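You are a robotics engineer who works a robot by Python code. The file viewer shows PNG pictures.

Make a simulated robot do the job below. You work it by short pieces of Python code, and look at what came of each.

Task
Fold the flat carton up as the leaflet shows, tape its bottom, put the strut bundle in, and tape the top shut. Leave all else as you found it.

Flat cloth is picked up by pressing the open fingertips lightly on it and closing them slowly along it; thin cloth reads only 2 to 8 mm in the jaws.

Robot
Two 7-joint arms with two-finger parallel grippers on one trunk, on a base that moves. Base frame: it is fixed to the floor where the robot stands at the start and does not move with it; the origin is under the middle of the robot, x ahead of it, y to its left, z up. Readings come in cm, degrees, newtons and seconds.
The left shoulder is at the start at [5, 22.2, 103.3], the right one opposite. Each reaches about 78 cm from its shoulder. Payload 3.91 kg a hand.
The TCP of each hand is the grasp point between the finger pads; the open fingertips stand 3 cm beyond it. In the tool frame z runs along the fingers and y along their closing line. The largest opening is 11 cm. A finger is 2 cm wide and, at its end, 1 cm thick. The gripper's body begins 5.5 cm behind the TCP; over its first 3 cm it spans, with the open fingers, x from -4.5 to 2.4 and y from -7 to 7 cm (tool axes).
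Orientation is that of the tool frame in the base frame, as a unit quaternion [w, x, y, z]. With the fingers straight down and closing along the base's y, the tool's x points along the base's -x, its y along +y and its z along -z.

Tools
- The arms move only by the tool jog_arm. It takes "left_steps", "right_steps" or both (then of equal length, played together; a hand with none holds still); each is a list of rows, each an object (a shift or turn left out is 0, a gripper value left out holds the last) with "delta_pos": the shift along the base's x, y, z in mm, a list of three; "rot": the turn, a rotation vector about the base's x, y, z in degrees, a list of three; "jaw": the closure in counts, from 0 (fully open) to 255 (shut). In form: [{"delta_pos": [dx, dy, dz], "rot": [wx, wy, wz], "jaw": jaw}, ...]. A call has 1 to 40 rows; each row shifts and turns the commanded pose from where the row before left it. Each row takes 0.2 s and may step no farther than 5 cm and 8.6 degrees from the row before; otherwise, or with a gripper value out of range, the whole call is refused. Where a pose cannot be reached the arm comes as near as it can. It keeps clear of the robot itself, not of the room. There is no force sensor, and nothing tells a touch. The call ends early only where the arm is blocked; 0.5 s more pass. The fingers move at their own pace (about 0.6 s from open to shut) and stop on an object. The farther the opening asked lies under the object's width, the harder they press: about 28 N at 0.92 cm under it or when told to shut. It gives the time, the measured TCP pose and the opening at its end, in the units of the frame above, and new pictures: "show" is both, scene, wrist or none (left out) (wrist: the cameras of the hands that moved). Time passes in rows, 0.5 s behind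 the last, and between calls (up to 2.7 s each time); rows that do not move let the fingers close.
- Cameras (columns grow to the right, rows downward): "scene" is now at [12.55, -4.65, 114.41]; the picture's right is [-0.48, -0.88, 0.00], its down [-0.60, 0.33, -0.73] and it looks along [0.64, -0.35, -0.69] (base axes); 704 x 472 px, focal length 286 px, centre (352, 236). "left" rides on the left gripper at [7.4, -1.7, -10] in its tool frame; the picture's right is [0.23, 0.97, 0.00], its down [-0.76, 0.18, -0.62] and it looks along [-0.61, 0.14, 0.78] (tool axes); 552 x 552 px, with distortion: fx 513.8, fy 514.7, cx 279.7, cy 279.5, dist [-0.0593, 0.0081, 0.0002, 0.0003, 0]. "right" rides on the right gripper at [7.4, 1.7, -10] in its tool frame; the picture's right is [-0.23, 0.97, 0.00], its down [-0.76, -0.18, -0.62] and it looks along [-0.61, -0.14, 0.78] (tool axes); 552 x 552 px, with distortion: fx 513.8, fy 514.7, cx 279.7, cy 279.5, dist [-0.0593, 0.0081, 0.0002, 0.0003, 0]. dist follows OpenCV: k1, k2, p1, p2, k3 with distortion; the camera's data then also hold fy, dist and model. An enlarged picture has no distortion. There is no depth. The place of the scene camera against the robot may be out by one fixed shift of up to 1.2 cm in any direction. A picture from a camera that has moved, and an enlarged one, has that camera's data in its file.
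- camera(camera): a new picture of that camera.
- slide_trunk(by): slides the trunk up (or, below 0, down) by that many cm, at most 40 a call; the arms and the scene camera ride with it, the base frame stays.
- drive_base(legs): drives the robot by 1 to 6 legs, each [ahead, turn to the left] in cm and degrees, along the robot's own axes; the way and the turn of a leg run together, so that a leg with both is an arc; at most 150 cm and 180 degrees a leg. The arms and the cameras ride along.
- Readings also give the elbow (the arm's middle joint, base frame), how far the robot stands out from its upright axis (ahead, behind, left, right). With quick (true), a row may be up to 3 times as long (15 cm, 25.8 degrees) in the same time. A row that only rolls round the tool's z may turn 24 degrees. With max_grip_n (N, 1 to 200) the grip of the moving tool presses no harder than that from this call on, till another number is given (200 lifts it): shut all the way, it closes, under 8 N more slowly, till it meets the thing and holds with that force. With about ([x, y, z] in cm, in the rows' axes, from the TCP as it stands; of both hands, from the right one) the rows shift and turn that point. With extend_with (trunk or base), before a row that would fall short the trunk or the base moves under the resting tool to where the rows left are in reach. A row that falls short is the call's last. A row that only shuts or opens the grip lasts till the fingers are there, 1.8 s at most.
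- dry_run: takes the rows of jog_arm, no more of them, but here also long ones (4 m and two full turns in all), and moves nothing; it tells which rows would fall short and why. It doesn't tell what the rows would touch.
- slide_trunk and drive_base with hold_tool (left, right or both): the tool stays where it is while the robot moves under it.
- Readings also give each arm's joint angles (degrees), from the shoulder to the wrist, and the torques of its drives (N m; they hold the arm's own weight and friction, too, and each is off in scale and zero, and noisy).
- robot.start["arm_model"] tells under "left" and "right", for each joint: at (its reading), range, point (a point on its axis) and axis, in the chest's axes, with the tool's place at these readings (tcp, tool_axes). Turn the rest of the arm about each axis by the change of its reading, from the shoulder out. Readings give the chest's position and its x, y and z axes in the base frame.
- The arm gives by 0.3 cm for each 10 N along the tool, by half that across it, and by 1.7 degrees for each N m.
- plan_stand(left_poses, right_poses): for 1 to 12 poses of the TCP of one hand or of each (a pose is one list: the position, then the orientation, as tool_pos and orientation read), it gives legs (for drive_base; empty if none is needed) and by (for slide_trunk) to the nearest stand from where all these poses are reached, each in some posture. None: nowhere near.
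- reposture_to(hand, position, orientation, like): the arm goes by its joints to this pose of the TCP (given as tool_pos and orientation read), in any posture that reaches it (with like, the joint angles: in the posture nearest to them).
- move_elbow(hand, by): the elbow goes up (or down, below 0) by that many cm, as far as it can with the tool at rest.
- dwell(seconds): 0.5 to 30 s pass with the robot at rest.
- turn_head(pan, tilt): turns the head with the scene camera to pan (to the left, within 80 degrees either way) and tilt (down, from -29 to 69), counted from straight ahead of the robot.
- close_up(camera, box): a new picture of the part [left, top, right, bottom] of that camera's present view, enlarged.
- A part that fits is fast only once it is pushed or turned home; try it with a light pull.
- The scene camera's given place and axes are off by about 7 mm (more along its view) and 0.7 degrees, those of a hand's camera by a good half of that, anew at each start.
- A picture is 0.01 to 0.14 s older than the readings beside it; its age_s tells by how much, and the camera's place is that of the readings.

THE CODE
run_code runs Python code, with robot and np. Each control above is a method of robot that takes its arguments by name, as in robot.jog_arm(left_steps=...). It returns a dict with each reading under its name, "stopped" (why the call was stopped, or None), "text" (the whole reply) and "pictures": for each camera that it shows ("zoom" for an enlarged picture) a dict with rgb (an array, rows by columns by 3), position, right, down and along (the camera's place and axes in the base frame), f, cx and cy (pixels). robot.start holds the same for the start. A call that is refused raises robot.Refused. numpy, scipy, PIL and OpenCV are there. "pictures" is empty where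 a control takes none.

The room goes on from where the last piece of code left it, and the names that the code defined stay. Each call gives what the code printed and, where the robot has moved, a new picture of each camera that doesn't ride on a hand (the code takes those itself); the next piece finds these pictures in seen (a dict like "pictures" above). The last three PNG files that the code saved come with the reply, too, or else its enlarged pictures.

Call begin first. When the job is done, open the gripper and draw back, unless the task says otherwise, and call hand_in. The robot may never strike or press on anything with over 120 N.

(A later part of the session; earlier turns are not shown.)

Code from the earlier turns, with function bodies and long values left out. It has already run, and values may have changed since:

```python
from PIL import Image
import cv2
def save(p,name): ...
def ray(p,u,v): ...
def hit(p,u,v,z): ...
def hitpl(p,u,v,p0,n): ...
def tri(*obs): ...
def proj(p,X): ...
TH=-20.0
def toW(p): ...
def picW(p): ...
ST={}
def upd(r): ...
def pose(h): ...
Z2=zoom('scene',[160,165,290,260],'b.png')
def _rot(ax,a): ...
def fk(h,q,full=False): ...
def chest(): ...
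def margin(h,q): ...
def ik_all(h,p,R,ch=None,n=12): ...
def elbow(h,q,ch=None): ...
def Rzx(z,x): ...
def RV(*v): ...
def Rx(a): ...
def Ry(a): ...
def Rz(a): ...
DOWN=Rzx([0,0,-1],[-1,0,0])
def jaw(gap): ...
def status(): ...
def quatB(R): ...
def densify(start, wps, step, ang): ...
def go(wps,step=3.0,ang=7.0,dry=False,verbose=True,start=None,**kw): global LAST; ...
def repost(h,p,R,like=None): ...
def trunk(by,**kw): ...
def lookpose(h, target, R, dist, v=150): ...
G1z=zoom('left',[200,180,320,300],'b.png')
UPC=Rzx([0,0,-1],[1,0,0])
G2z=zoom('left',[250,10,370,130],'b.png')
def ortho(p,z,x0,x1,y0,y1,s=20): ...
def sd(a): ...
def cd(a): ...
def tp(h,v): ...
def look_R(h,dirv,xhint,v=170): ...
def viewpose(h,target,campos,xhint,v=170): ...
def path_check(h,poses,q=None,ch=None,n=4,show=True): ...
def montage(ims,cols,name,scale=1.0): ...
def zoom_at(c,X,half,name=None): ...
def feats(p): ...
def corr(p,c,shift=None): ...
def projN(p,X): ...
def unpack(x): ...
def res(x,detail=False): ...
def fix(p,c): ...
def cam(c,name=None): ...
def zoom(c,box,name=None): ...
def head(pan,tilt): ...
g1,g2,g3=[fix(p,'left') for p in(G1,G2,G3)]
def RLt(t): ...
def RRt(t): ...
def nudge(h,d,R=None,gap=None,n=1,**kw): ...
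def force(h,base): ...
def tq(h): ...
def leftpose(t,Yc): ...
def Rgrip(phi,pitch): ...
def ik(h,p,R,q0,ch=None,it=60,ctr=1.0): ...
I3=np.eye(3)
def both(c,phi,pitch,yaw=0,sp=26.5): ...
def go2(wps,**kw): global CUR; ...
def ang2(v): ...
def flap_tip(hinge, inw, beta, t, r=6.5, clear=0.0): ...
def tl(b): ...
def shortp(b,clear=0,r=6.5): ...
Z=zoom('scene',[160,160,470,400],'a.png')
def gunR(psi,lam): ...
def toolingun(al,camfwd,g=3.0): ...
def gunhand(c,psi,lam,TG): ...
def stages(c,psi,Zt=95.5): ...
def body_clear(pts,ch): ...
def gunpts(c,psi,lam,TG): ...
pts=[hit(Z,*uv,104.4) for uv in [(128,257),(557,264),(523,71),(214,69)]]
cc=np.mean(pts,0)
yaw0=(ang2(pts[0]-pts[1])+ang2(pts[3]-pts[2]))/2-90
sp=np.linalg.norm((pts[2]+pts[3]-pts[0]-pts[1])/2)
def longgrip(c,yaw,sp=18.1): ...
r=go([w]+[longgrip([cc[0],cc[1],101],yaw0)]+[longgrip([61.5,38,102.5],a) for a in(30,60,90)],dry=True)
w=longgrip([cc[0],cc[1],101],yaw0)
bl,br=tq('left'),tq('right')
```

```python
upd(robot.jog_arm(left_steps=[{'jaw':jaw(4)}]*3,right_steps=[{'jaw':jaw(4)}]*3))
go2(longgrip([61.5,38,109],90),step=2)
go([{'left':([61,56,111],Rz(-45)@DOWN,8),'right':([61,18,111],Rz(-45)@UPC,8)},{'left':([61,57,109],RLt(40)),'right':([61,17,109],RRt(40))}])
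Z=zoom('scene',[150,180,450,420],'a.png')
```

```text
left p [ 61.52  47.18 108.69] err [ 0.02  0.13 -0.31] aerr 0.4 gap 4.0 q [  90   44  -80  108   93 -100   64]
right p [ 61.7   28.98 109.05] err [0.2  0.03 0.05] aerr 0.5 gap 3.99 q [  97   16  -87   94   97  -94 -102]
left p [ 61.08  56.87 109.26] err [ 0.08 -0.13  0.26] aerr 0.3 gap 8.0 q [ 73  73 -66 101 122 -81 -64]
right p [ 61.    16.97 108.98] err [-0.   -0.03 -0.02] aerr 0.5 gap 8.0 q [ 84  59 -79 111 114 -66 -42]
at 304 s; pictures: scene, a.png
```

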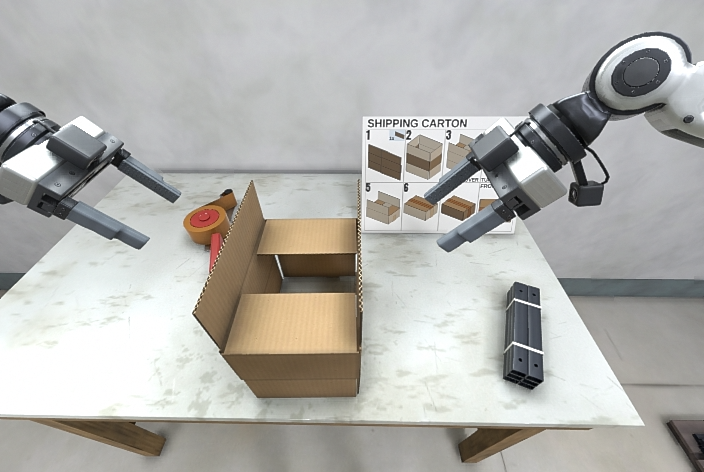

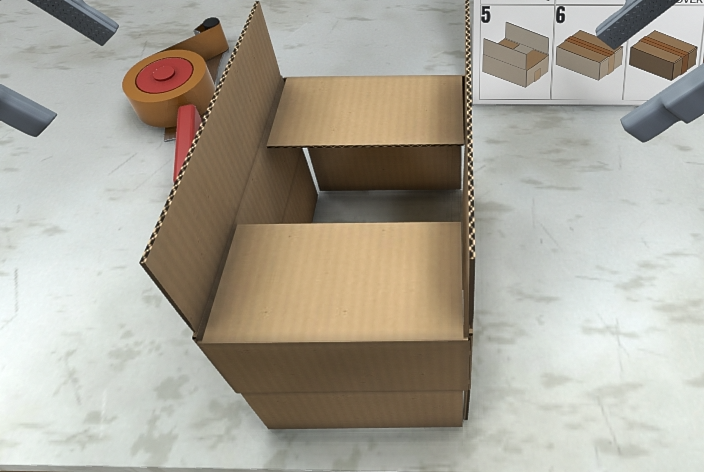

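```python
pts=[hit(Z,*uv,104.4) for uv in [(143,262),(258,2),(472,259)]];print(pts)
print([hit(Z,*uv,95.3) for uv in [(203,341),(463,340),(286,77),(463,75)]])
print([hit(Z,*uv,76.3) for uv in [(268,429),(462,427)]])
Xc,Yc=61.6,38.0
HL=np.array([Xc,Yc+9.1,95.35]);HR=np.array([Xc,Yc-9.1,95.35])
def tl2(b): return float(np.interp(b,[0,60,90],[45,35,30]))
def longp(b,clear=0,r=6.3): return {'left':flap_tip(HL,[0,-1,0],b,tl2(b),r,clear),'right':flap_tip(HR,[0,1,0],b,tl2(b),r,clear)}
s0=longp(0,1.5);go(s0);go(s0);CUR=s0;bl,br=tq('left'),tq('right')
for b in (0,15,30,45,60,70,80,85,88):
    go2(longp(b),step=1,ang=3,verbose=False);print(b,force('left',bl),force('right',br))
Z=zoom('scene',[150,180,450,420],'a.png')
```

```text
[array([ 48.7 ,  46.79, 104.4 ]), array([ 73.68,  46.81, 104.4 ]), array([ 48.97,  28.67, 104.4 ])]
[array([48.13, 46.23, 95.3 ]), array([48.3 , 29.13, 95.3 ]), array([74.17, 46.48, 95.3 ]), array([74.48, 29.07, 95.3 ])]
[array([48.13, 46.53, 76.3 ]), array([48.41, 29.13, 76.3 ])]
left p [ 61.6   51.55 103.83] err [ 0.   -0.05  0.06] aerr 0.1 gap 8.0 q [ 65  68 -68 103 121 -68 -65]
right p [ 61.58  24.48 104.06] err [-0.02  0.08  0.29] aerr 0.5 gap 8.0 q [ 78  48 -83 109 108 -52 -38]
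left p [ 61.54  51.65 103.65] err [-0.06  0.05 -0.12] aerr 0.1 gap 8.0 q [ 65  68 -68 103 121 -68 -65]
right p [ 61.72  24.31 103.72] err [ 0.12 -0.09 -0.05] aerr 0.6 gap 8.0 q [ 77  48 -84 109 107 -51 -38]
0 [-0.89  1.14  0.17] [-0.71 -0.81 -0.11]
15 [-2.23  7.62  1.57] [-0.03 -4.29 -1.42]
30 [-3.33 10.48  1.99] [-0.57 -7.18 -0.22]
45 [-2.9   9.43  3.78] [-0.11 -4.33 -0.8 ]
60 [-3.48  7.78  6.54] [-1.02 -3.91  2.39]
70 [-4.47  7.94  7.02] [-2.34 -2.67  4.14]
80 [-2.    5.22  5.89] [-1.85 -3.62  4.36]
85 [-2.84  5.17  6.49] [-1.59 -3.22  4.72]
88 [-3.56  4.3   5.12] [-1.53 -3.15  4.99]
at 313 s; pictures: scene, a.png
```

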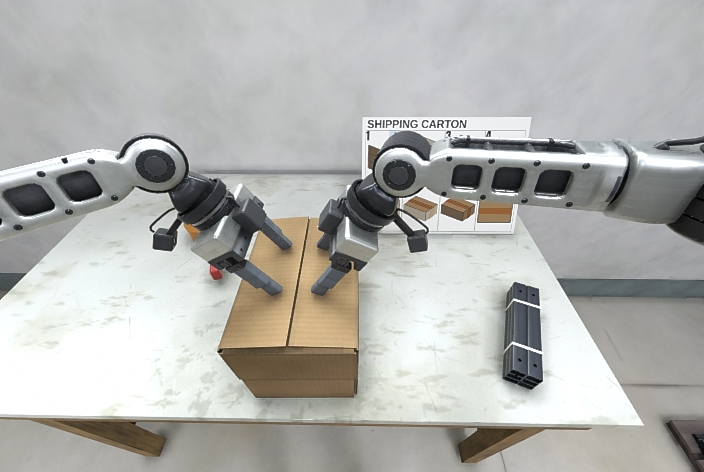

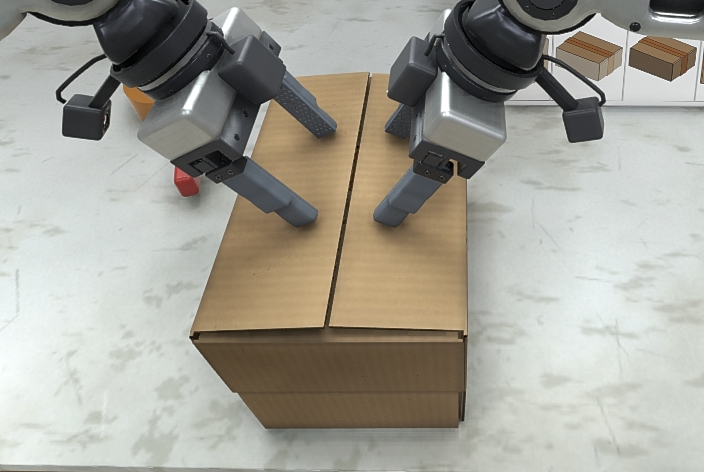

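```python
def lowcorner(h):
    p,R=pose(h);return min((p+R@np.array([sx,0,3]) for sx in(1,-1)),key=lambda x:x[2])
for b in (90,92,94,96):
    go2(longp(b),step=1,ang=3,verbose=False);print(b,force('left',bl),force('right',br),lowcorner('left'),lowcorner('right'))
    if force('right',br)[2]>9: break
Zc=zoom('scene',[150,180,450,420],'b.png')
go2([longp(b) for b in (80,65,50,35,20)],step=1.2,ang=4,verbose=False)
go({'left':([60,57,111],None),'right':([60,17,111],None)})
Z=zoom('scene',[150,180,450,420],'a.png')
```

```text
90 [-3.29  4.47  5.86] [-1.11 -1.61  3.96] [61.42 41.66 95.59] [61.68 34.36 95.3 ]
92 [-2.48  3.53  5.09] [-2.17 -2.45  5.65] [61.5  41.62 95.37] [61.69 34.37 95.26]
94 [-2.22  3.86  5.93] [-2.14 -2.17  7.12] [61.45 41.61 95.32] [61.68 34.39 95.25]
96 [-2.93  5.11  8.69] [-2.02 -2.25  8.53] [61.44 41.57 95.28] [61.77 34.3  95.43]
left p [ 60.06  57.07 110.87] err [ 0.06  0.07 -0.13] aerr 0.1 gap 8.0 q [ 75  75 -65 102 125 -82 -63]
right p [ 59.85  17.06 110.96] err [-0.15  0.06 -0.04] aerr 0.0 gap 8.0 q [ 86  60 -77 114 117 -65 -40]
at 319 s; pictures: scene, b.png, a.png
```

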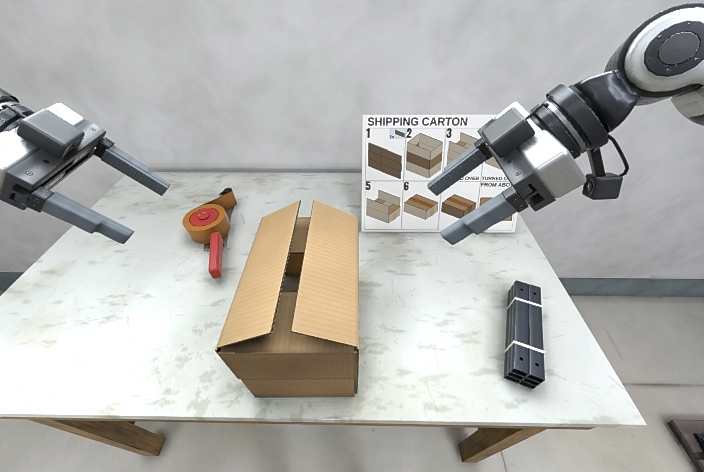

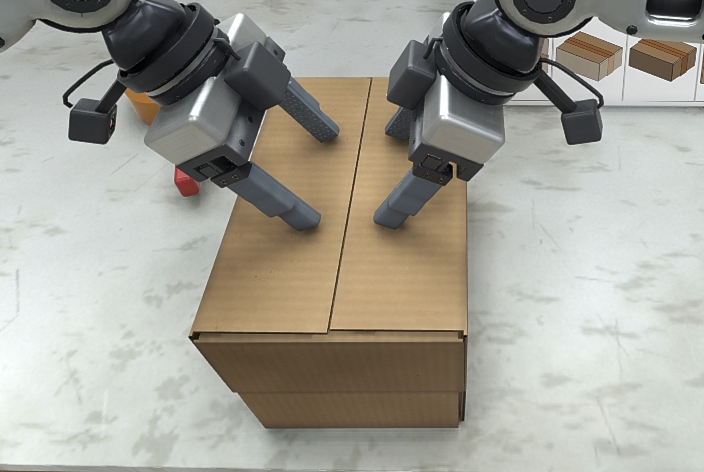

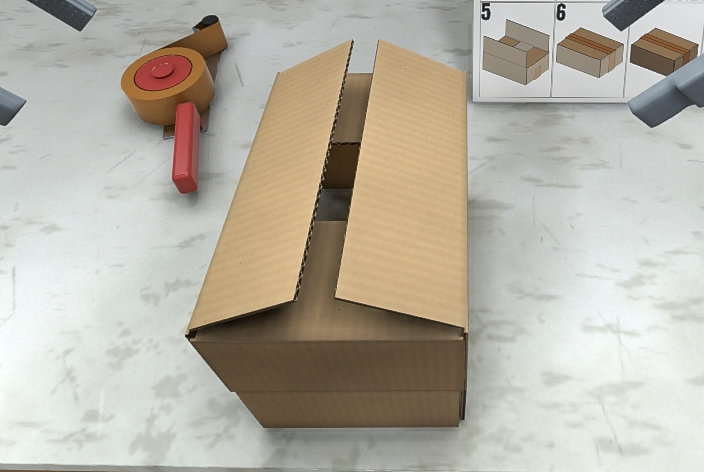

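```python
g1z,g2z,z2=fix(G1z,'left'),fix(G2z,'left'),fix(Z2,'scene')
GP={}
for n,o in dict(hub=[(g1,306,154),(g2,246,222),(g3,238,68),(z2,292,160)],roller=[(g1z,179,381),(g2z,338,172),(z2,400,50)],blade=[(g1z,315,331),(g2z,163,267),(z2,360,68)],
   hstart=[(g1,260,62),(g2,294,307),(g3,288,167),(z2,349,236)],hend=[(g3,305,357),(z2,343,398),(Z,184,178)]).items():
    GP[n],e=tri(*o);print(n,GP[n],e)
gu=GP['hstart']-GP['hend'];gu[2]=0;gu/=np.linalg.norm(gu);gv=np.cross([0,0,1],gu);print(gu,ang2(gu))
for n in GP: print(n,(GP[n]-GP['roller'])@gu,(GP[n]-GP['roller'])@gv)
G0=np.column_stack([gu,gv,[0,0,1]]);O0=np.array([GP['roller'][0],GP['roller'][1],79.0])
TG=toolingun(33,True,4.3);TG=(np.array([-20.5,3.0,0.3]),TG[1])
pg,Rg=O0+G0@TG[0],G0@TG[1];print(pg)
for bx,by,hd,cz in[(26,52,10,116),(26,58,0,116),(26,65,0,116),(24,72,0,116)]:
    ch=(np.array([bx,by,cz]),Rz(hd));print(bx,by)
    for q in ik_all('right',pg,Rg,ch,n=8)[:2]: print('  ',np.round(q),elbow('right',q,ch))
```

```text
hub [90.23 69.82 81.65] [0.17, 0.1, 0.07, 0.19]
roller [102.08  67.13  81.43] [0.03, 0.06, 0.09]
blade [100.34  69.26  81.23] [0.06, 0.1, 0.15]
hstart [85.35 65.48 80.06] [0.14, 0.15, 0.07, 0.2]
hend [73.24 61.72 79.92] [0.18, 0.1, 0.23]
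[0.96 0.3  0.  ] 17.244897782505877
hub -10.521244461743079 6.088204878921536
roller 0.0 0.0
blade -1.0357443814711542 2.5565791168502447
hstart -16.47505049376094 3.3874999727914137
hend -29.153884705198653 3.387499972791413
[81.62 63.91 79.3 ]
26 52
   [  62.    5.  -87.   64.   34.  -61. -116.] [ 60.82  34.99 102.  ]
   [  73.    4. -106.   64. -133.   53.   75.] [ 62.69  35.93 106.67]
26 58
   [  62.    2.  -88.   63.   37.  -57. -123.] [ 57.34  36.76 102.03]
26 65
   [  67.   15.  -97.   74.   42.  -52. -119.] [ 57.98  37.23 104.55]
   [  73.   14. -105.   74. -135.   49.   66.] [ 58.9   37.69 106.75]
24 72
   [  71.   23. -101.   75.   48.  -45. -124.] [ 55.47  39.82 106.5 ]
   [  71.   23. -100.   75. -133.   45.   55.] [ 55.37  39.78 106.29]
at 319 s; pictures: none, as the robot has not moved
```

```python
def basepose():
    x,y,hd=ST['robot x, y, heading'];p=toW([x,y,0]);return p[0],p[1],hd-TH
def drive(legs,**kw):
    r=upd(robot.drive_base(legs=[[float(a),float(b)] for a,b in legs],**kw));print('base',np.round(basepose(),1),r['stopped']);return r
print(basepose())
go({'left':([55,57,116],None),'right':([55,10,116],None)})
drive([[-14,0],[0,90-basepose()[2]],[38,0],[0,-90]])
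```

```text
(np.float64(19.948990453722704), np.float64(29.863974616204057), 0.10000000000000142)
left p [ 55.01  56.98 115.92] err [ 0.01 -0.02 -0.08] aerr 0.2 gap 8.0 q [ 78  82 -60 112 131 -85 -56]
right p [ 55.16   9.9  116.11] err [ 0.16 -0.1   0.11] aerr 0.1 gap 8.0 q [ 89  76 -70 119 128 -76 -44]
base [ 6.5 67.3 -1.3] None
at 332 s; pictures: scene
```

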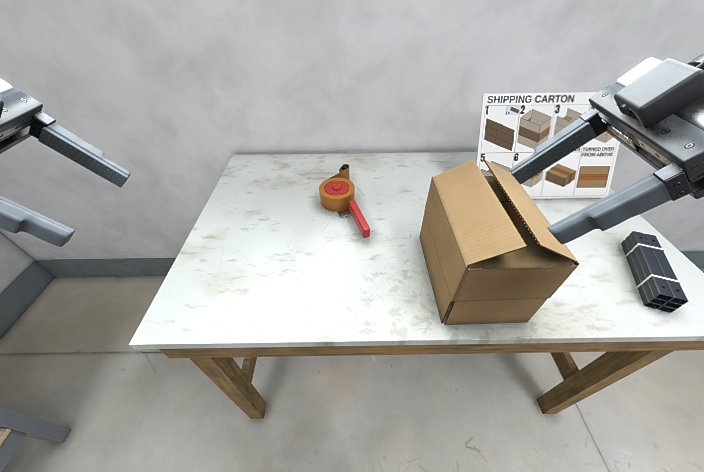

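```python
drive([[17,1.3]])
Sx=cam('scene');print(proj(Sx,GP['hub']),proj(Sx,GP['hend']))
Wp=[{'right':([66,58,112],Rz(20)@Ry(-30)@Rz(-90)@UPC,5)},{'right':(pg-Rg[:,2]*14+[0,0,8],Rg)},{'right':(pg-Rg[:,2]*9,Rg)}]
path_check('right',[pose('right')]+[w['right'][:2] for w in Wp])
r=go(Wp,dry=True)
```

```text
base [22.7 67.  -0.4] None
[339.42 225.03] [374.38 283.57]
[ 58.48  46.7  116.08] [ 0.01  0.66 -0.75] [ 87.  76. -68. 119. 127. -76. -44.] err 0.0 elb [ 37.11  16.36 121.63]
[ 66.  58. 112.] [ 0.47  0.17 -0.87] [109.  41. -95. 123.  79. -74. -25.] err 0.0 elb [ 50.56  26.63 128.74]
[74.33 61.65 99.04] [ 0.52  0.16 -0.84] [  88.   29.  -99.  103.   55.  -64. -113.] err 0.0 elb [ 54.89  31.8  119.91]
[76.94 62.46 86.85] [ 0.52  0.16 -0.84] [  68.   23.  -94.   86.   40.  -56. -119.] err 0.0 elb [ 53.99  34.82 110.49]
every row is in reach
at 333 s; pictures: scene
```

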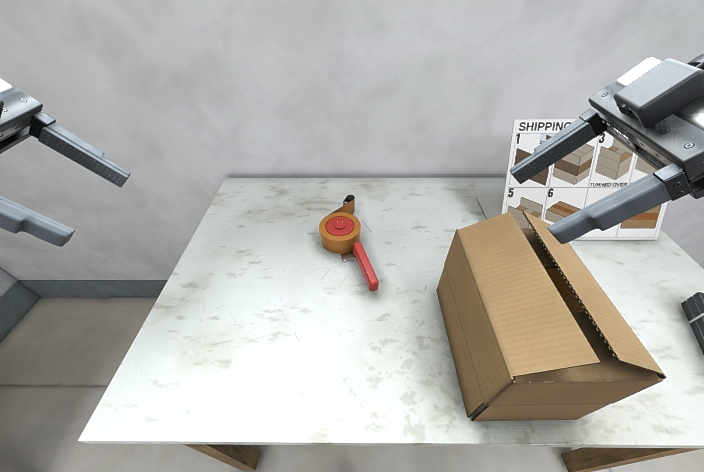

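```python
go(Wp[:2]);print(toW(ST['right_elbow']))
r=upd(robot.move_elbow(hand='right',by=12));print(toW(ST['right_elbow']),ST['right_joint angles'])
go({'right':(pg-Rg[:,2]*13,Rg)});print(toW(ST['right_elbow']))
go({'right':(pg-Rg[:,2]*8,Rg)});print(toW(ST['right_elbow']))
B=cam('right','a.png')
```

```text
right p [74.4  61.82 99.19] err [0.07 0.16 0.15] aerr 0.4 gap 5.0 q [  93   28 -105  103   58  -61 -111]
[ 55.37  32.32 122.02]
[ 54.54  39.33 134.12] [118.7, 12.4, -139.0, 103.1, 68.0, -33.9, -92.1]
right p [74.84 61.73 89.78] err [-0.01 -0.08 -0.42] aerr 0.3 gap 5.0 q [  96   18 -129   96   50  -42  -93]
[ 56.79  37.24 123.  ]
right p [77.36 62.66 86.05] err [-0.09  0.04  0.04] aerr 0.2 gap 5.0 q [  88   14 -127   84   50  -39  -98]
[ 57.18  38.82 119.19]
at 341 s; pictures: scene, a.png
```

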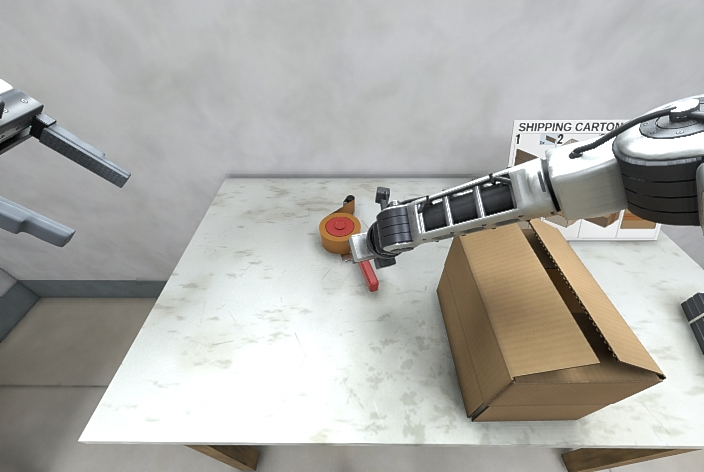

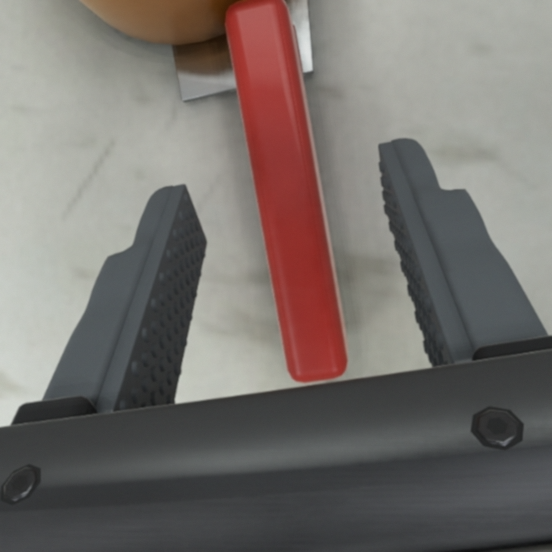

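```python
for uv in[(256,8),(317,376),(182,100),(313,71)]:
    x=hit(B,*uv,80.3 if uv[0] in(256,317) else 76.2);print(x,G0.T@(x-O0))
print(tri((B,317,377),(g3,305,357),(z2,343,398)))
go({'right':(pg-Rg[:,2]*3,Rg,4.2)},step=1.5);print(toW(ST['right_elbow']))
br=tq('right')
go({'right':(pg+[0,0,0.15],Rg)},step=1);go({'right':(pg,Rg)});print(toW(ST['right_elbow']),force('right',br))
B=cam('right','a.png');zoom('scene',[290,170,470,310],'b.png')
```

```text
[85.09 65.36 80.3 ] [-16.75   3.35   1.3 ]
[73.19 61.81 80.3 ] [-29.17   3.49   1.3 ]
[82.73 69.   76.2 ] [-17.92   7.53  -2.8 ]
[84.35 63.67 76.2 ] [-17.96   1.96  -2.8 ]
(array([73.14, 61.81, 80.06]), [0.06, 0.08, 0.09])
right p [80.25 63.18 81.95] err [ 0.2  -0.25  0.13] aerr 0.2 gap 4.19 q [  79   10 -123   68   53  -35 -107]
[ 56.99  40.88 114.67]
right p [81.5  64.02 79.6 ] err [-0.12  0.11  0.15] aerr 0.5 gap 4.19 q [  75    6 -123   58   56  -32 -112]
right p [81.55 63.93 79.1 ] err [-0.06  0.02 -0.2 ] aerr 0.7 gap 4.19 q [  74    5 -124   57   55  -31 -112]
[ 56.59  43.73 112.34] [-1.68 -0.73  2.64]
at 344 s; pictures: scene, a.png, b.png
```

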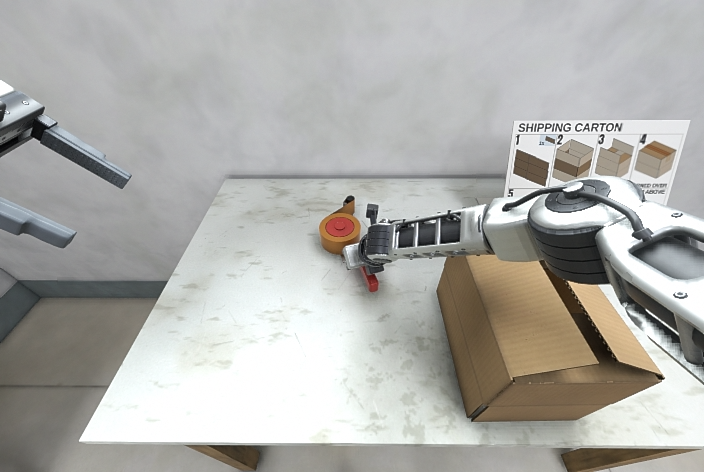

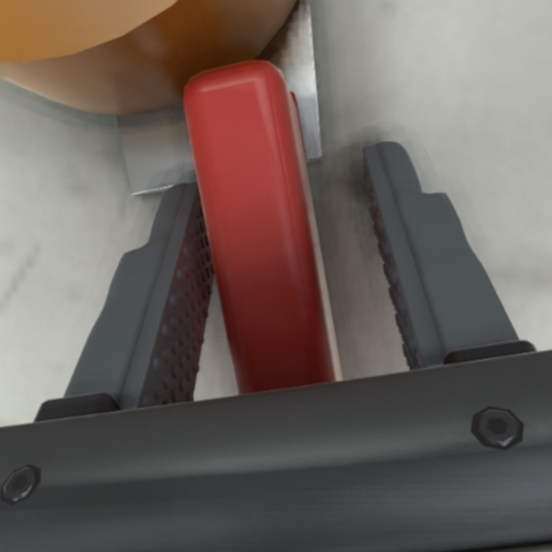

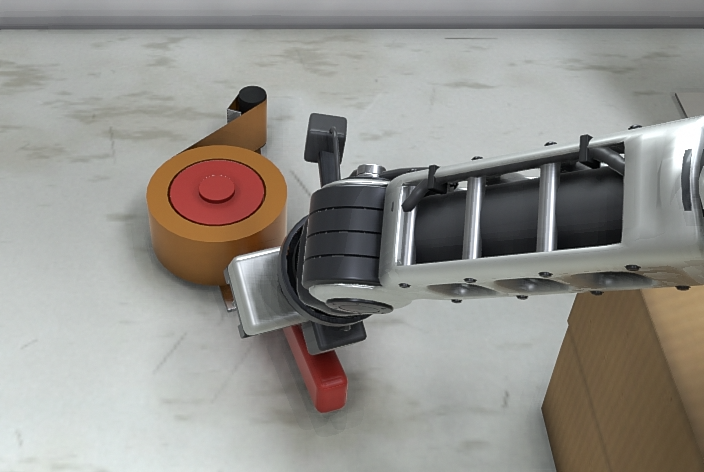

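```python
nudge('right',[0,0,0.15])
for g in (3.2,2.2,0): nudge('right',[0,0,0],gap=g,n=2)
print(ST['right_finger_gap']);PG=pose('right');print(PG[0])
B0=cam('right');br=tq('right')
nudge('right',[0,0,5],n=8);print(force('right',br),tq('right')-br,ST['right_finger_gap'])
B1=cam('right');upd(robot.dwell(seconds=5));B2=cam('right')
montage([B0['rgb'],B1['rgb'],B2['rgb']],3,'a.png',0.75)
```

```text
2.2
[81.55 63.74 79.28]
[-2.5  -1.73 -3.81] [ 1.98 -0.28  2.19  0.01 -0.62  0.49  0.16] 2.2
at 355 s; pictures: scene, a.png
```

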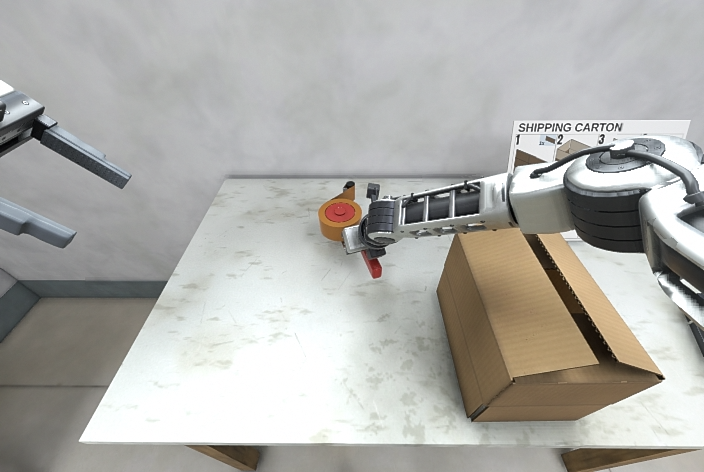

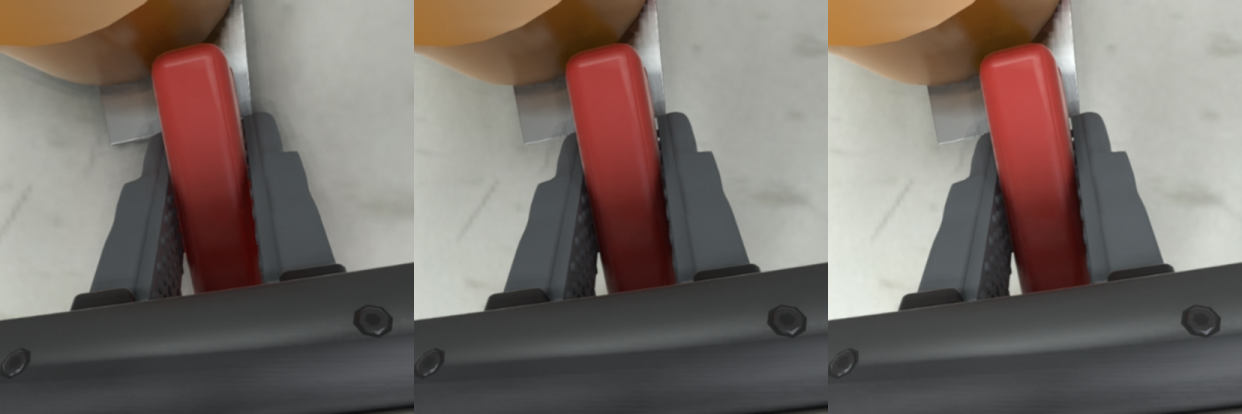

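```python
TG=(G0.T@(PG[0]-O0),G0.T@PG[1]);print(TG)
Wp=[{'right':([78,63,98],Rg)},{'right':([70,58,110],Rg)}]
r=go(Wp,dry=True);go(Wp,step=2)
drive([[-15,0],[0,90-basepose()[2]],[-20,0],[0,-90]])
status()
```

```text
(array([-20.62,   2.85,   0.28]), array([[ 0.83, -0.  ,  0.55],
       [-0.  , -1.  , -0.  ],
       [ 0.55,  0.  , -0.83]]))
every row is in reach
right p [ 69.93  58.08 110.24] err [-0.07  0.08  0.24] aerr 0.2 gap 2.2 q [ 118   36 -113  117   76  -60 -110]
base [ 7.2 47.  -3.4] None
left p [ 43.99  71.96 115.84] z [-0.04 -0.66 -0.75] x [ 0.05  0.75 -0.66] gap 8.0 q [ 76  82 -58 112 130 -85 -56] tq [ 5.16  1.04  3.82 -0.32  0.5   0.59 -0.02]
right p [ 53.24  35.7  110.27] z [ 0.53  0.13 -0.84] x [0.82 0.2  0.54] gap 2.2 q [ 118   36 -113  117   77  -60 -111] tq [11.86 -0.47  7.19 -2.29 -1.14  0.4   0.12]
t 369.1 chest [  6.98  47.18 121.66] stopped None
at 369 s; pictures: scene
```

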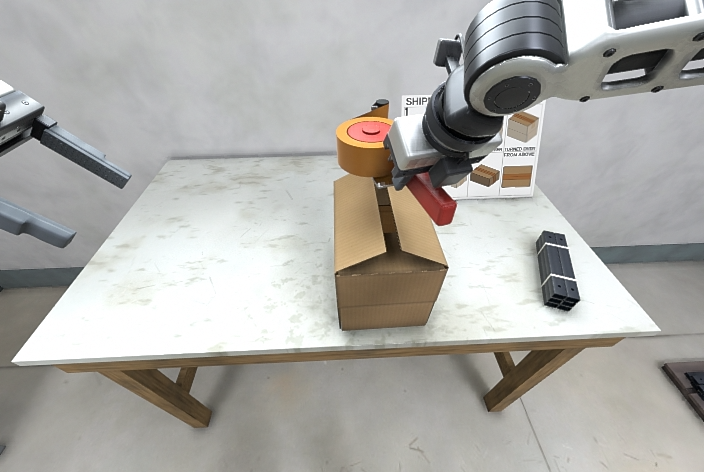

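```python
drive([[4,-basepose()[2]]])
def gun():
    p,R=pose('right');G=R@TG[1].T;return p-G@TG[0],G
print(gun())
def GH(c,lam,psi=180): return gunhand(c,psi,lam,TG)
Wp=[{'right':GH([76,34,111],80)},{'right':GH([72,34,106],50)},{'right':GH([66,34,104],15)}]
path_check('right',[pose('right')]+[w['right'][:2] for w in Wp])
r=go(Wp,dry=True)
if 'every row' in r['text']: go(Wp,ang=5)
```

```text
base [11.1 46.7 -0.2] None
(array([ 78.33,  41.65, 109.85]), array([[ 0.95, -0.3 ,  0.01],
       [ 0.3 ,  0.95,  0.  ],
       [-0.01, -0.  ,  1.  ]]))
[ 57.8   38.22 110.39] [ 0.52  0.16 -0.84] [ 109.   39. -101.  117.   73.  -69. -113.] err 0.0 elb [ 39.4    7.77 129.  ]
[ 56.19  33.72 117.39] [ 0.54  0.83 -0.1 ] [  60.   72.  -62.  125.  114.  -13. -113.] err 0.0 elb [ 26.02  -2.96 116.95]
[ 58.04  33.72 121.44] [ 0.42  0.83 -0.36] [ 74.  63. -57. 114. 111. -43. -75.] err 0.0 elb [ 30.6   -1.08 118.4 ]
[ 63.42  33.72 124.65] [ 0.14  0.83 -0.53] [ 85.  44. -56.  81. 120. -76. -58.] err 0.0 elb [ 38.77   5.45 120.81]
every row is in reach
right p [ 63.24  33.84 124.43] err [-0.18  0.12 -0.22] aerr 0.7 gap 2.2 q [109  48 -93  82 144 -62 -70]
at 377 s; pictures: scene
```

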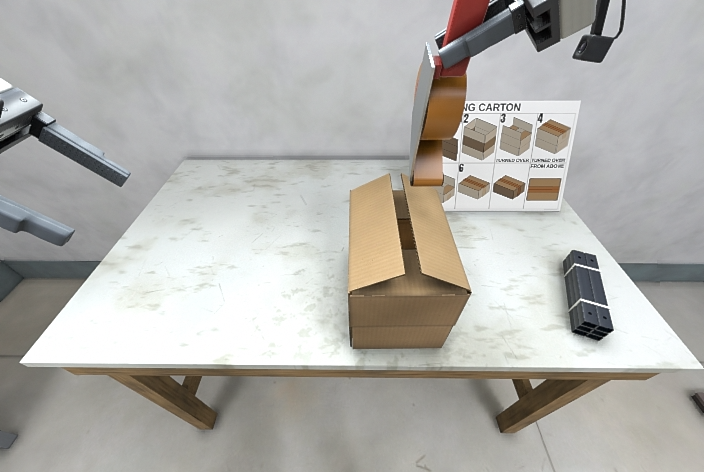

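```python
go({'left':([60,54,106],RLt(55),11)})
A=cam('left','a.png');O,G=gun();print(O)
Z=zoom_at('scene',O+[0,0,3],60,'b.png')
def mark(p,pts,name,col=(0,255,0)):
    im=np.ascontiguousarray(p['rgb'].copy())
    for X in pts:
        u,v=proj(p,X);cv2.drawMarker(im,(int(round(u)),int(round(v))),col,cv2.MARKER_CROSS,9,1)
    Image.fromarray(im).save(name)
def gunmarks():
    O,G=gun();return [O+G@np.array(x) for x in([0,0,2.75],[0,0,-2.75],[-1.04,2.56,2.5],[-1.04,2.56,-2.5],[-17.9,7.5,-2.8],[-17.95,1.96,-2.8],[1.15,0,0])]
mark(A,gunmarks(),'a.png');mark(Z,gunmarks(),'b.png')
```

```text
left p [ 60.36  54.3  106.2 ] err [0.36 0.3  0.2 ] aerr 0.4 gap 11.03 q [ 67  42 -65  89 116 -63 -55]
[ 65.97  34.12 103.79]
at 380 s; pictures: scene, a.png, b.png
```

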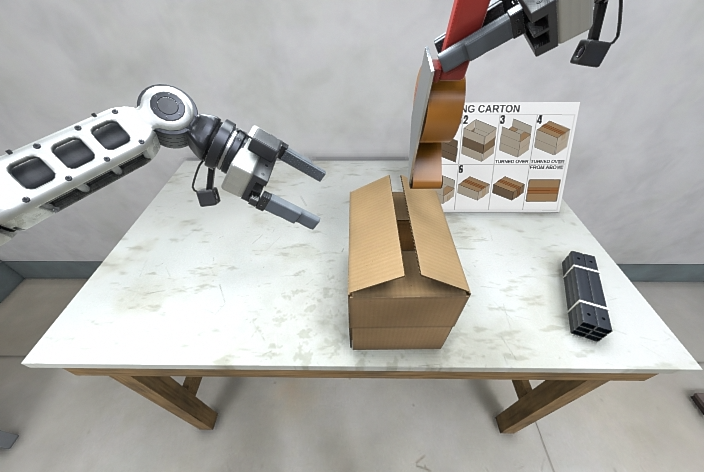

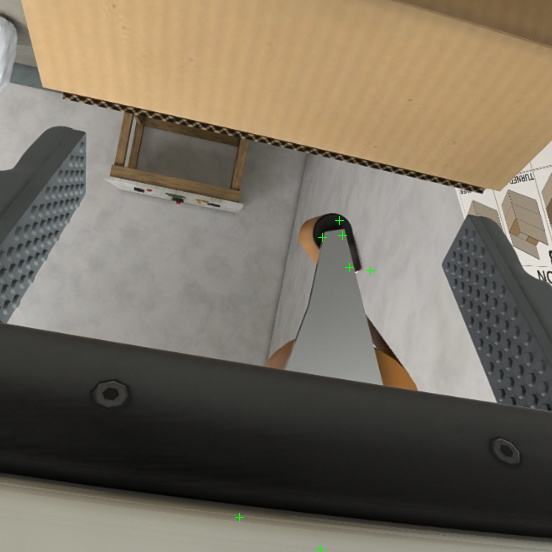

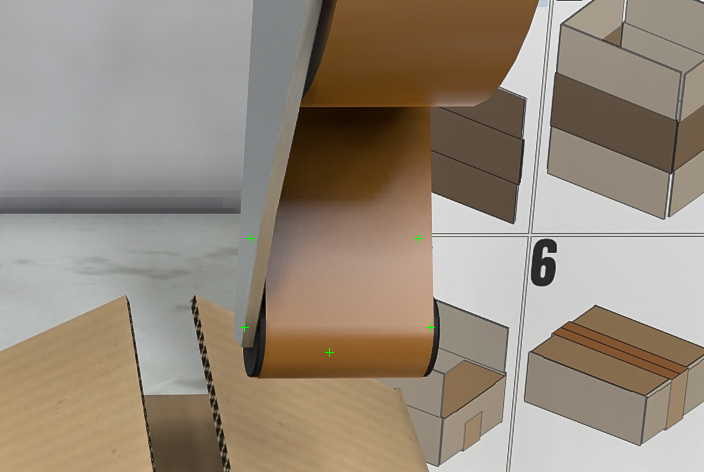

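```python
TG=(TG[0]-np.array([0,-0.45,0.25]),TG[1])
print('seam',hit(Zc,329,331,95.2),hit(Zc,371,77,95.2),'near wall top',hit(Zc,330,341,94.7))
go({'left':([56,60,108],RLt(40))},verbose=False)
def wristgeo(h):
    cp,cR=chest();pc,Rc,pts,axs=fk(h,ST[h+'_joint angles'],True)
    return cp+pts@cR.T,axs@cR.T,cR@Rc
def gfeat(h):
    pts,axs,R=wristgeo(h);Zv=np.array([0,0,1.])
    return np.array([np.r_[np.cross(R.T,Zv)@axs[j],1] for j in(4,5,6)])
GD=[]
seq=[([66,34,104],15),([66,32,104],0),([64,30,104],-15),([62,20,100],-15),([62,18,96],-5),([62,18,98],10),([66,18,100],25),([70,20,100],40),([74,22,102],55),([76,24,104],68),([76,30,106],60),([72,34,106],45),([68,34,105],30),([66,34,104],15),([64,34,104],0)]
for c,l in seq:
    go({'right':GH(c,l)},ang=5,verbose=False);GD.append((gfeat('right'),tq('right')[4:],ST['right_joint angles']));print(l,np.round(ST['right_joint angles']),tq('right')[4:])
def gfit(GD):
    A=[];b=[]
    for f,t,_ in GD:
        for j in range(3): A.append(np.r_[f[j,:3],np.eye(3)[j]]);b.append(t[j])
    A=np.array(A);b=np.array(b);x=np.linalg.lstsq(A,b,rcond=None)[0];print(x,(A@x-b).reshape(-1,3).std(0));return x
GX=gfit(GD)
```

```text
seam [48.88 38.11 95.2 ] [74.45 38.18 95.2 ] near wall top [48.41 38.05 94.7 ]
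15 [108.  47. -93.  79. 144. -64. -71.] [ 1.12  0.83 -0.12]
0 [103.  31. -85.  44. 144. -87. -69.] [ 1.57  0.47 -0.04]
-15 [ 103.   15.  -86.   11.  144. -105.  -74.] [1.52 0.19 0.01]
-15 [ 102.   16.  -86.   12.  144. -106.  -74.] [1.58 0.05 0.03]
-5 [  93.   41.  -81.   36.  140. -101.  -82.] [1.58 0.01 0.07]
10 [ 94.  61. -79.  71. 142. -85. -82.] [ 1.41  0.55 -0.08]
25 [ 92.  69. -77.  83. 141. -74. -91.] [ 1.46  0.64 -0.07]
40 [  85.   75.  -75.   95.  141.  -58. -103.] [ 1.1   0.8  -0.14]
55 [  77.   79.  -73.  104.  145.  -43. -121.] [ 0.9   0.78 -0.2 ]
68 [  68.   81.  -70.  111.  154.  -32. -143.] [ 0.69  0.46 -0.2 ]
60 [  86.   71.  -80.  111.  133.  -30. -108.] [ 0.53  1.21 -0.27]
45 [ 98.  63. -83. 108. 126. -39. -80.] [ 0.45  1.37 -0.2 ]
30 [104.  56. -86.  97. 133. -52. -72.] [ 0.76  1.16 -0.11]
15 [104.  47. -86.  80. 139. -66. -68.] [ 0.97  0.99 -0.07]
0 [103.  34. -86.  55. 144. -82. -65.] [ 1.59  0.49 -0.04]
[ 0.32 -0.18  1.83  0.25 -0.13  0.14] [0.09 0.05 0.03]
at 399 s; pictures: scene
```

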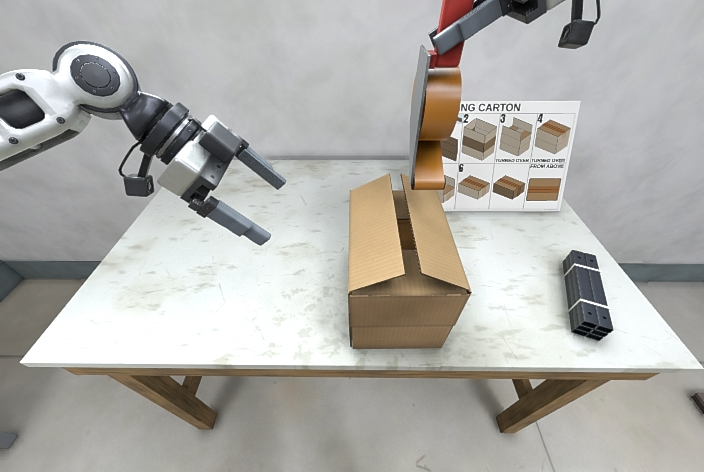

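```python
def gforce(h='right',X=None):
    pts,axs,R=wristgeo(h);f=gfeat(h);dt=tq(h)[4:]-(f[:,:3]@GX[:3]+GX[3:])
    O,G=gun();X=O if X is None else X
    J=np.cross(axs[4:],X-pts[4:])/100
    w=1/np.array([0.09,0.05,0.04])
    Fg=np.linalg.lstsq((J@G[:,:2])*w[:,None],-dt*w,rcond=None)[0]
    return G[:,:2]@Fg
print(gforce())
go({'right':GH([62,34,104],10)},verbose=False)
drive([[26-basepose()[0],0]])
Ys=38.1
RH=Ry(-5)@DOWN
Wp=[{'left':([58,50,112],Rz(-45)@RH,4)},{'left':([54,Ys,106],RH)}]
r=go(Wp,dry=True)
if 'every row' in r['text']: go(Wp);go(Wp[-1])
A=cam('left','a.png');print(gforce())
```

```text
[ 0.1  0.  -0.5]
base [25.8 46.6  0.1] None
every row is in reach
left p [ 53.76  38.24 106.  ] err [-0.24  0.14 -0.  ] aerr 0.3 gap 3.97 q [101  -3 -91 108  95 -87 111]
left p [ 54.02  37.97 106.03] err [ 0.02 -0.13  0.03] aerr 0.5 gap 3.97 q [101  -3 -91 108  95 -87 110]
[ 0.02 -0.   -0.33]
at 407 s; pictures: scene, a.png
```

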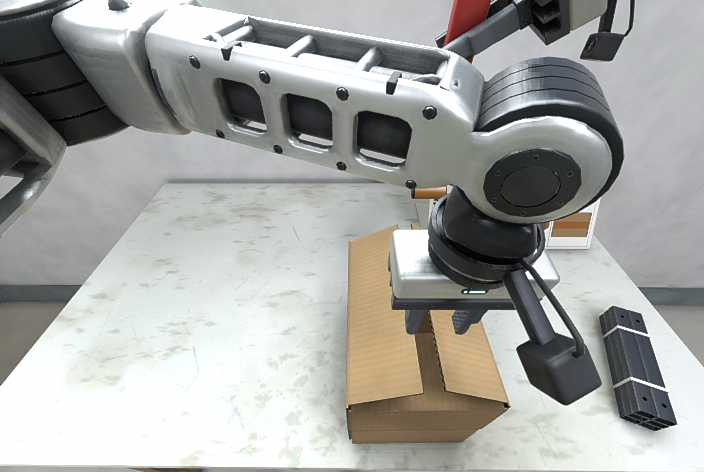

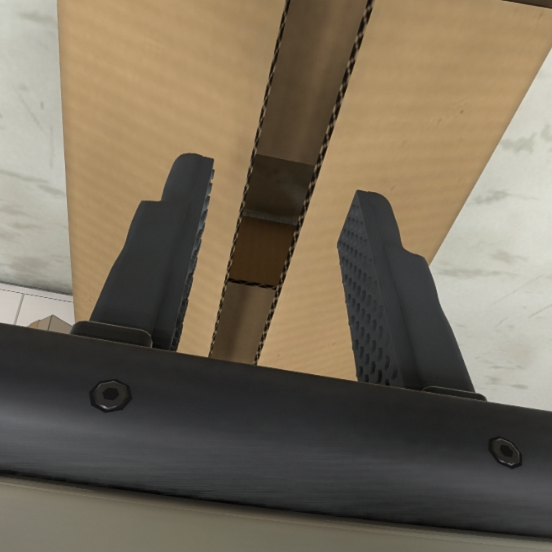

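```python
RH=Ry(-25)@DOWN
go({'left':([56.5,Ys,104.5],RH)},ang=4);go({'left':([56.5,Ys,104.0],RH)});bl=tq('left')
for i in range(12):
    z=pose('left')[0][2]
    nudge('left',[0,0,-1.0 if z>100 else -0.25],n=2);F=force('left',bl);print(pose('left')[0],F)
    if F[2]>15 or pose('left')[0][2]<98.3: break
A=cam('left','a.png')
```

```text
left p [ 56.55  38.04 104.52] err [ 0.05 -0.06  0.02] aerr 0.2 gap 3.97 q [106  -7 -98 113  78 -87 121]
left p [ 56.38  38.15 103.94] err [-0.12  0.05 -0.06] aerr 0.3 gap 3.97 q [105  -7 -99 113  78 -87 121]
[ 56.4   38.07 103.05] [0.05 0.4  0.76]
[ 56.48  38.12 102.11] [-0.5   0.25  2.4 ]
[ 56.36  38.23 101.1 ] [-0.09  1.04  4.62]
[ 56.27  38.14 100.24] [0.04 0.66 4.67]
[56.18 38.13 99.02] [-0.61  0.89  6.63]
[56.33 38.21 98.94] [0.89 1.03 4.57]
[56.34 38.14 98.66] [0.53 1.04 6.04]
[56.34 38.19 98.39] [-0.21  1.45  7.89]
[56.34 38.15 98.36] [-1.66  1.45 11.85]
[56.34 38.15 98.35] [-1.37  2.1  15.39]
at 416 s; pictures: scene, a.png
```

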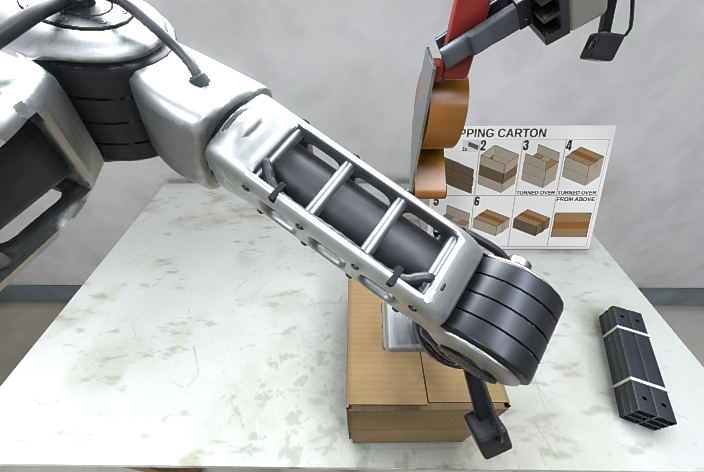

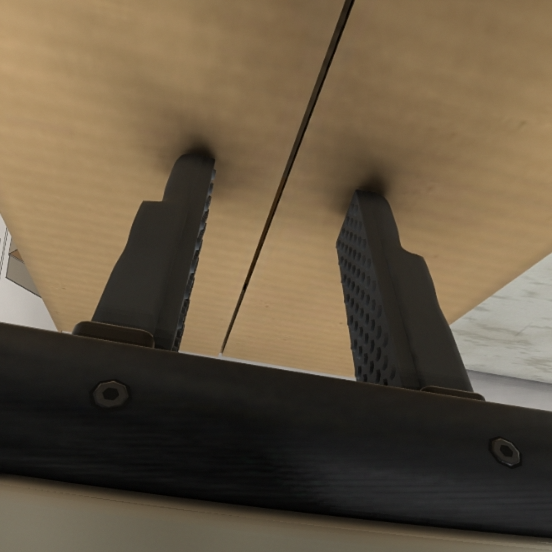

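```python
print(hit(A,222,353,95.2),hit(A,348,2,95.2),toW(ST['left_elbow']))
r=upd(robot.move_elbow(hand='left',by=-14));print(toW(ST['left_elbow']),ST['left_joint angles'],pose('left')[0])
Wp=[{'right':GH([78.5,Ys,101],8)},{'right':GH([78.3,Ys,95],3)},{'right':GH([77.5,Ys,90.3],-5)}]
r=go(Wp,dry=True)
if 'every row' in r['text']: go(Wp,step=1.5,ang=3);go(Wp[-1])
print(gun()[0],gforce())
Z=zoom_at('scene',[74,38,96],70,'b.png');A=cam('left','a.png')
```

```text
[73.64 38.04 95.2 ] [51.37 38.06 95.2 ] [ 59.88  62.56 125.86]
[ 59.12  64.43 111.79] [70.9, -5.0, -90.1, 112.1, 48.8, -108.6, 110.1] [56.35 38.15 98.35]
every row is in reach
right p [ 82.53  38.   110.45] err [-0.05 -0.07 -0.1 ] aerr 0.2 gap 2.2 q [ 88  33 -87  61 141 -70 -69]
right p [ 82.55  37.89 110.46] err [-0.03 -0.18 -0.09] aerr 0.3 gap 2.2 q [ 88  33 -87  61 142 -71 -69]
[77.5  37.99 90.2 ] [-0.3   0.   -1.07]
at 422 s; pictures: scene, b.png, a.png
```

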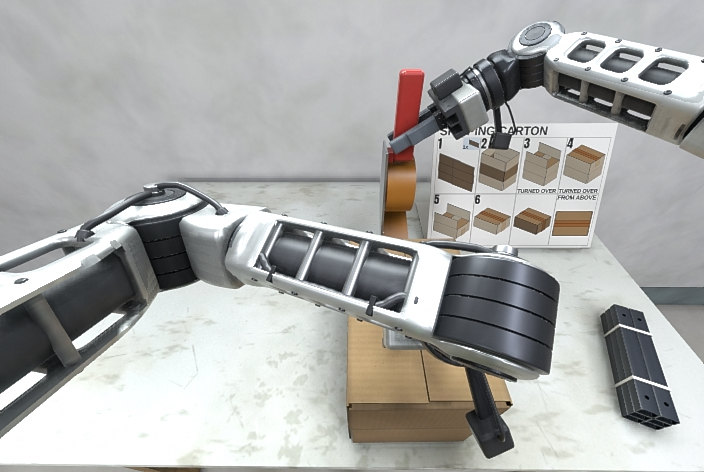

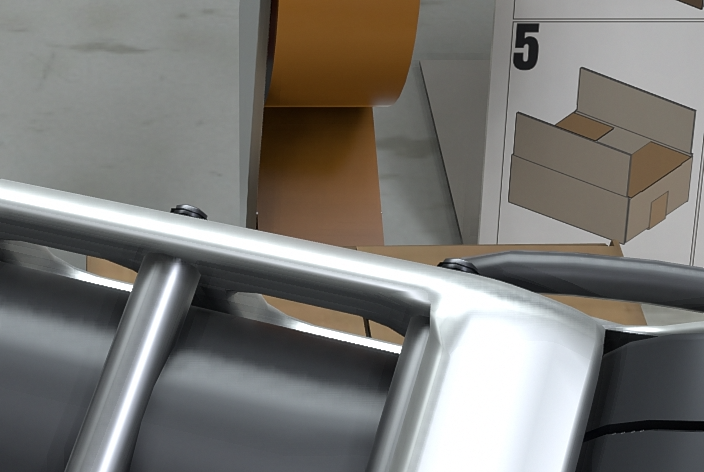

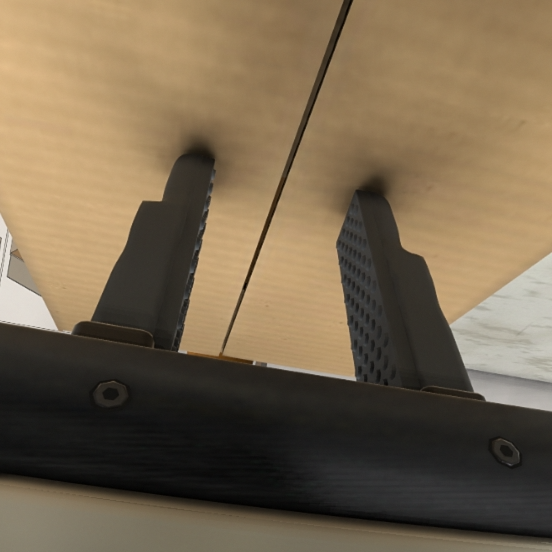

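```python
GC={'c':np.array([77.5,Ys,90.3]),'lam':-5.0}
def gmove(c=None,lam=None,step=1.0,ang=3.0):
    c0,l0=GC['c'],GC['lam'];c=c0 if c is None else np.array(c,float);lam=l0 if lam is None else lam
    n=max(1,int(np.ceil(abs(lam-l0)/ang)))
    ok=go([{'right':GH(c0+(c-c0)*k/n,l0+(lam-l0)*k/n)} for k in range(1,n+1)],start={'right':GH(c0,l0)},step=step,ang=ang+0.1,verbose=False)
    GC['c'],GC['lam']=c,lam;return ok
def grep(tag=''):
    F=gforce();print(tag,'cmd',GC['c'],'lam %.0f'%GC['lam'],'meas',gun()[0],'F',F[[0,2]],'gap',ST['right_finger_gap'],'Fl',force('left',bl));return F
bl=tq('left')
gmove([76.6,Ys,90.3]);grep()
for i in range(14):
    gmove(GC['c']+[-0.2,0,0]);F=grep()
    if F[0]>4.5: break
B=cam('right');montage([B['rgb'],cam('left')['rgb']],2,'a.png')
```

```text
cmd [76.6 38.1 90.3] lam -5 meas [76.55 38.09 90.27] F [0.17 0.12] gap 2.2 Fl [-0.39  0.31 -0.25]
 cmd [76.4 38.1 90.3] lam -5 meas [76.26 38.02 90.45] F [-0.16 -0.46] gap 2.2 Fl [-0.31  1.24  0.59]
 cmd [76.2 38.1 90.3] lam -5 meas [76.08 37.97 90.4 ] F [-0.26 -0.86] gap 2.2 Fl [ 0.38  0.59 -1.18]
 cmd [76.  38.1 90.3] lam -5 meas [76.04 37.93 90.24] F [0.35 0.13] gap 2.2 Fl [-0.41  0.62  0.69]
 cmd [75.8 38.1 90.3] lam -5 meas [76.09 38.1  90.4 ] F [ 2.11 -0.06] gap 2.2 Fl [-0.4   0.31 -0.32]
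 cmd [75.6 38.1 90.3] lam -5 meas [76.11 38.02 90.33] F [ 2.75 -0.6 ] gap 2.2 Fl [-1.13  1.4   1.58]
 cmd [75.4 38.1 90.3] lam -5 meas [76.02 38.14 90.32] F [ 3.73 -1.44] gap 2.2 Fl [-0.88  1.01  1.04]
 cmd [75.2 38.1 90.3] lam -5 meas [75.95 37.9  90.4 ] F [4.54 0.  ] gap 2.2 Fl [-0.54  0.72 -0.15]
at 426 s; pictures: scene, a.png
```

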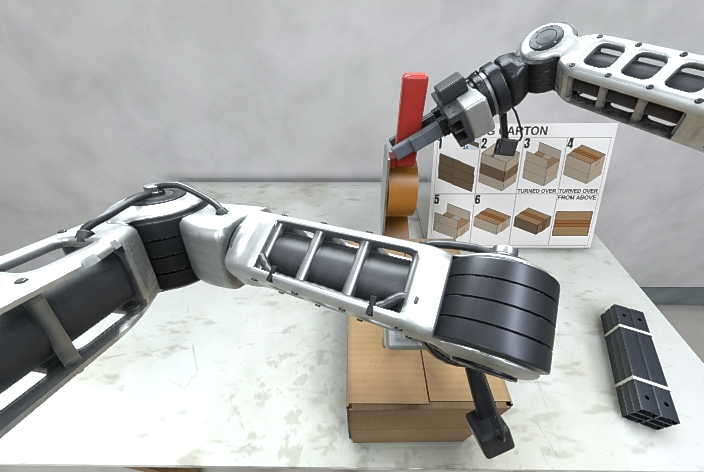

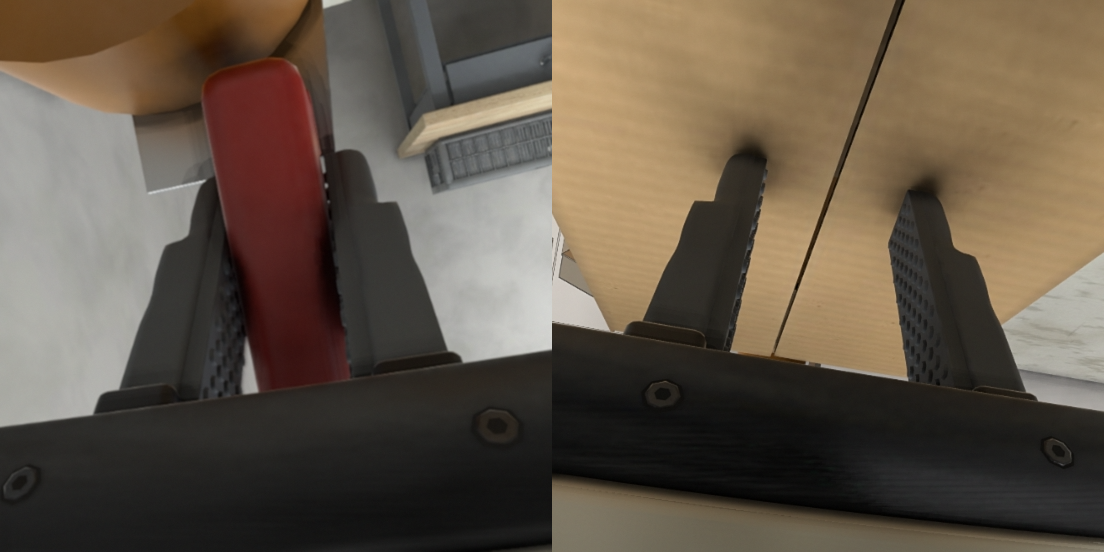

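```python
gmove(GC['c']+[-0.25,0,0]);grep()
for i in range(6):
    gmove(GC['c']+[0,0,0.7],step=0.35);F=grep()
Z=zoom_at('scene',[74,38,96],70,'b.png');A=cam('left','a.png')
```

```text
cmd [74.95 38.1  90.3 ] lam -5 meas [75.85 38.17 90.38] F [ 4.62 -1.09] gap 2.22 Fl [-0.76  0.66  0.26]
 cmd [74.95 38.1  91.  ] lam -5 meas [75.66 38.02 90.97] F [ 4.54 -0.84] gap 2.22 Fl [-0.98  0.41  0.44]
 cmd [74.95 38.1  91.7 ] lam -5 meas [75.67 37.99 91.69] F [ 4.04 -1.44] gap 2.22 Fl [-0.8   1.14  0.36]
 cmd [74.95 38.1  92.4 ] lam -5 meas [75.51 37.96 92.37] F [ 3.91 -0.98] gap 2.22 Fl [-0.7   0.72  0.11]
 cmd [74.95 38.1  93.1 ] lam -5 meas [75.67 37.99 93.05] F [ 3.97 -0.93] gap 2.22 Fl [-0.92  0.63  0.41]
 cmd [74.95 38.1  93.8 ] lam -5 meas [75.55 37.85 93.59] F [ 3.88 -0.49] gap 2.2 Fl [-3.54  2.58  1.34]
 cmd [74.95 38.1  94.5 ] lam -5 meas [75.78 37.98 94.39] F [ 4.75 -0.98] gap 2.2 Fl [-1.09  0.73  0.13]
at 431 s; pictures: scene, b.png, a.png
```

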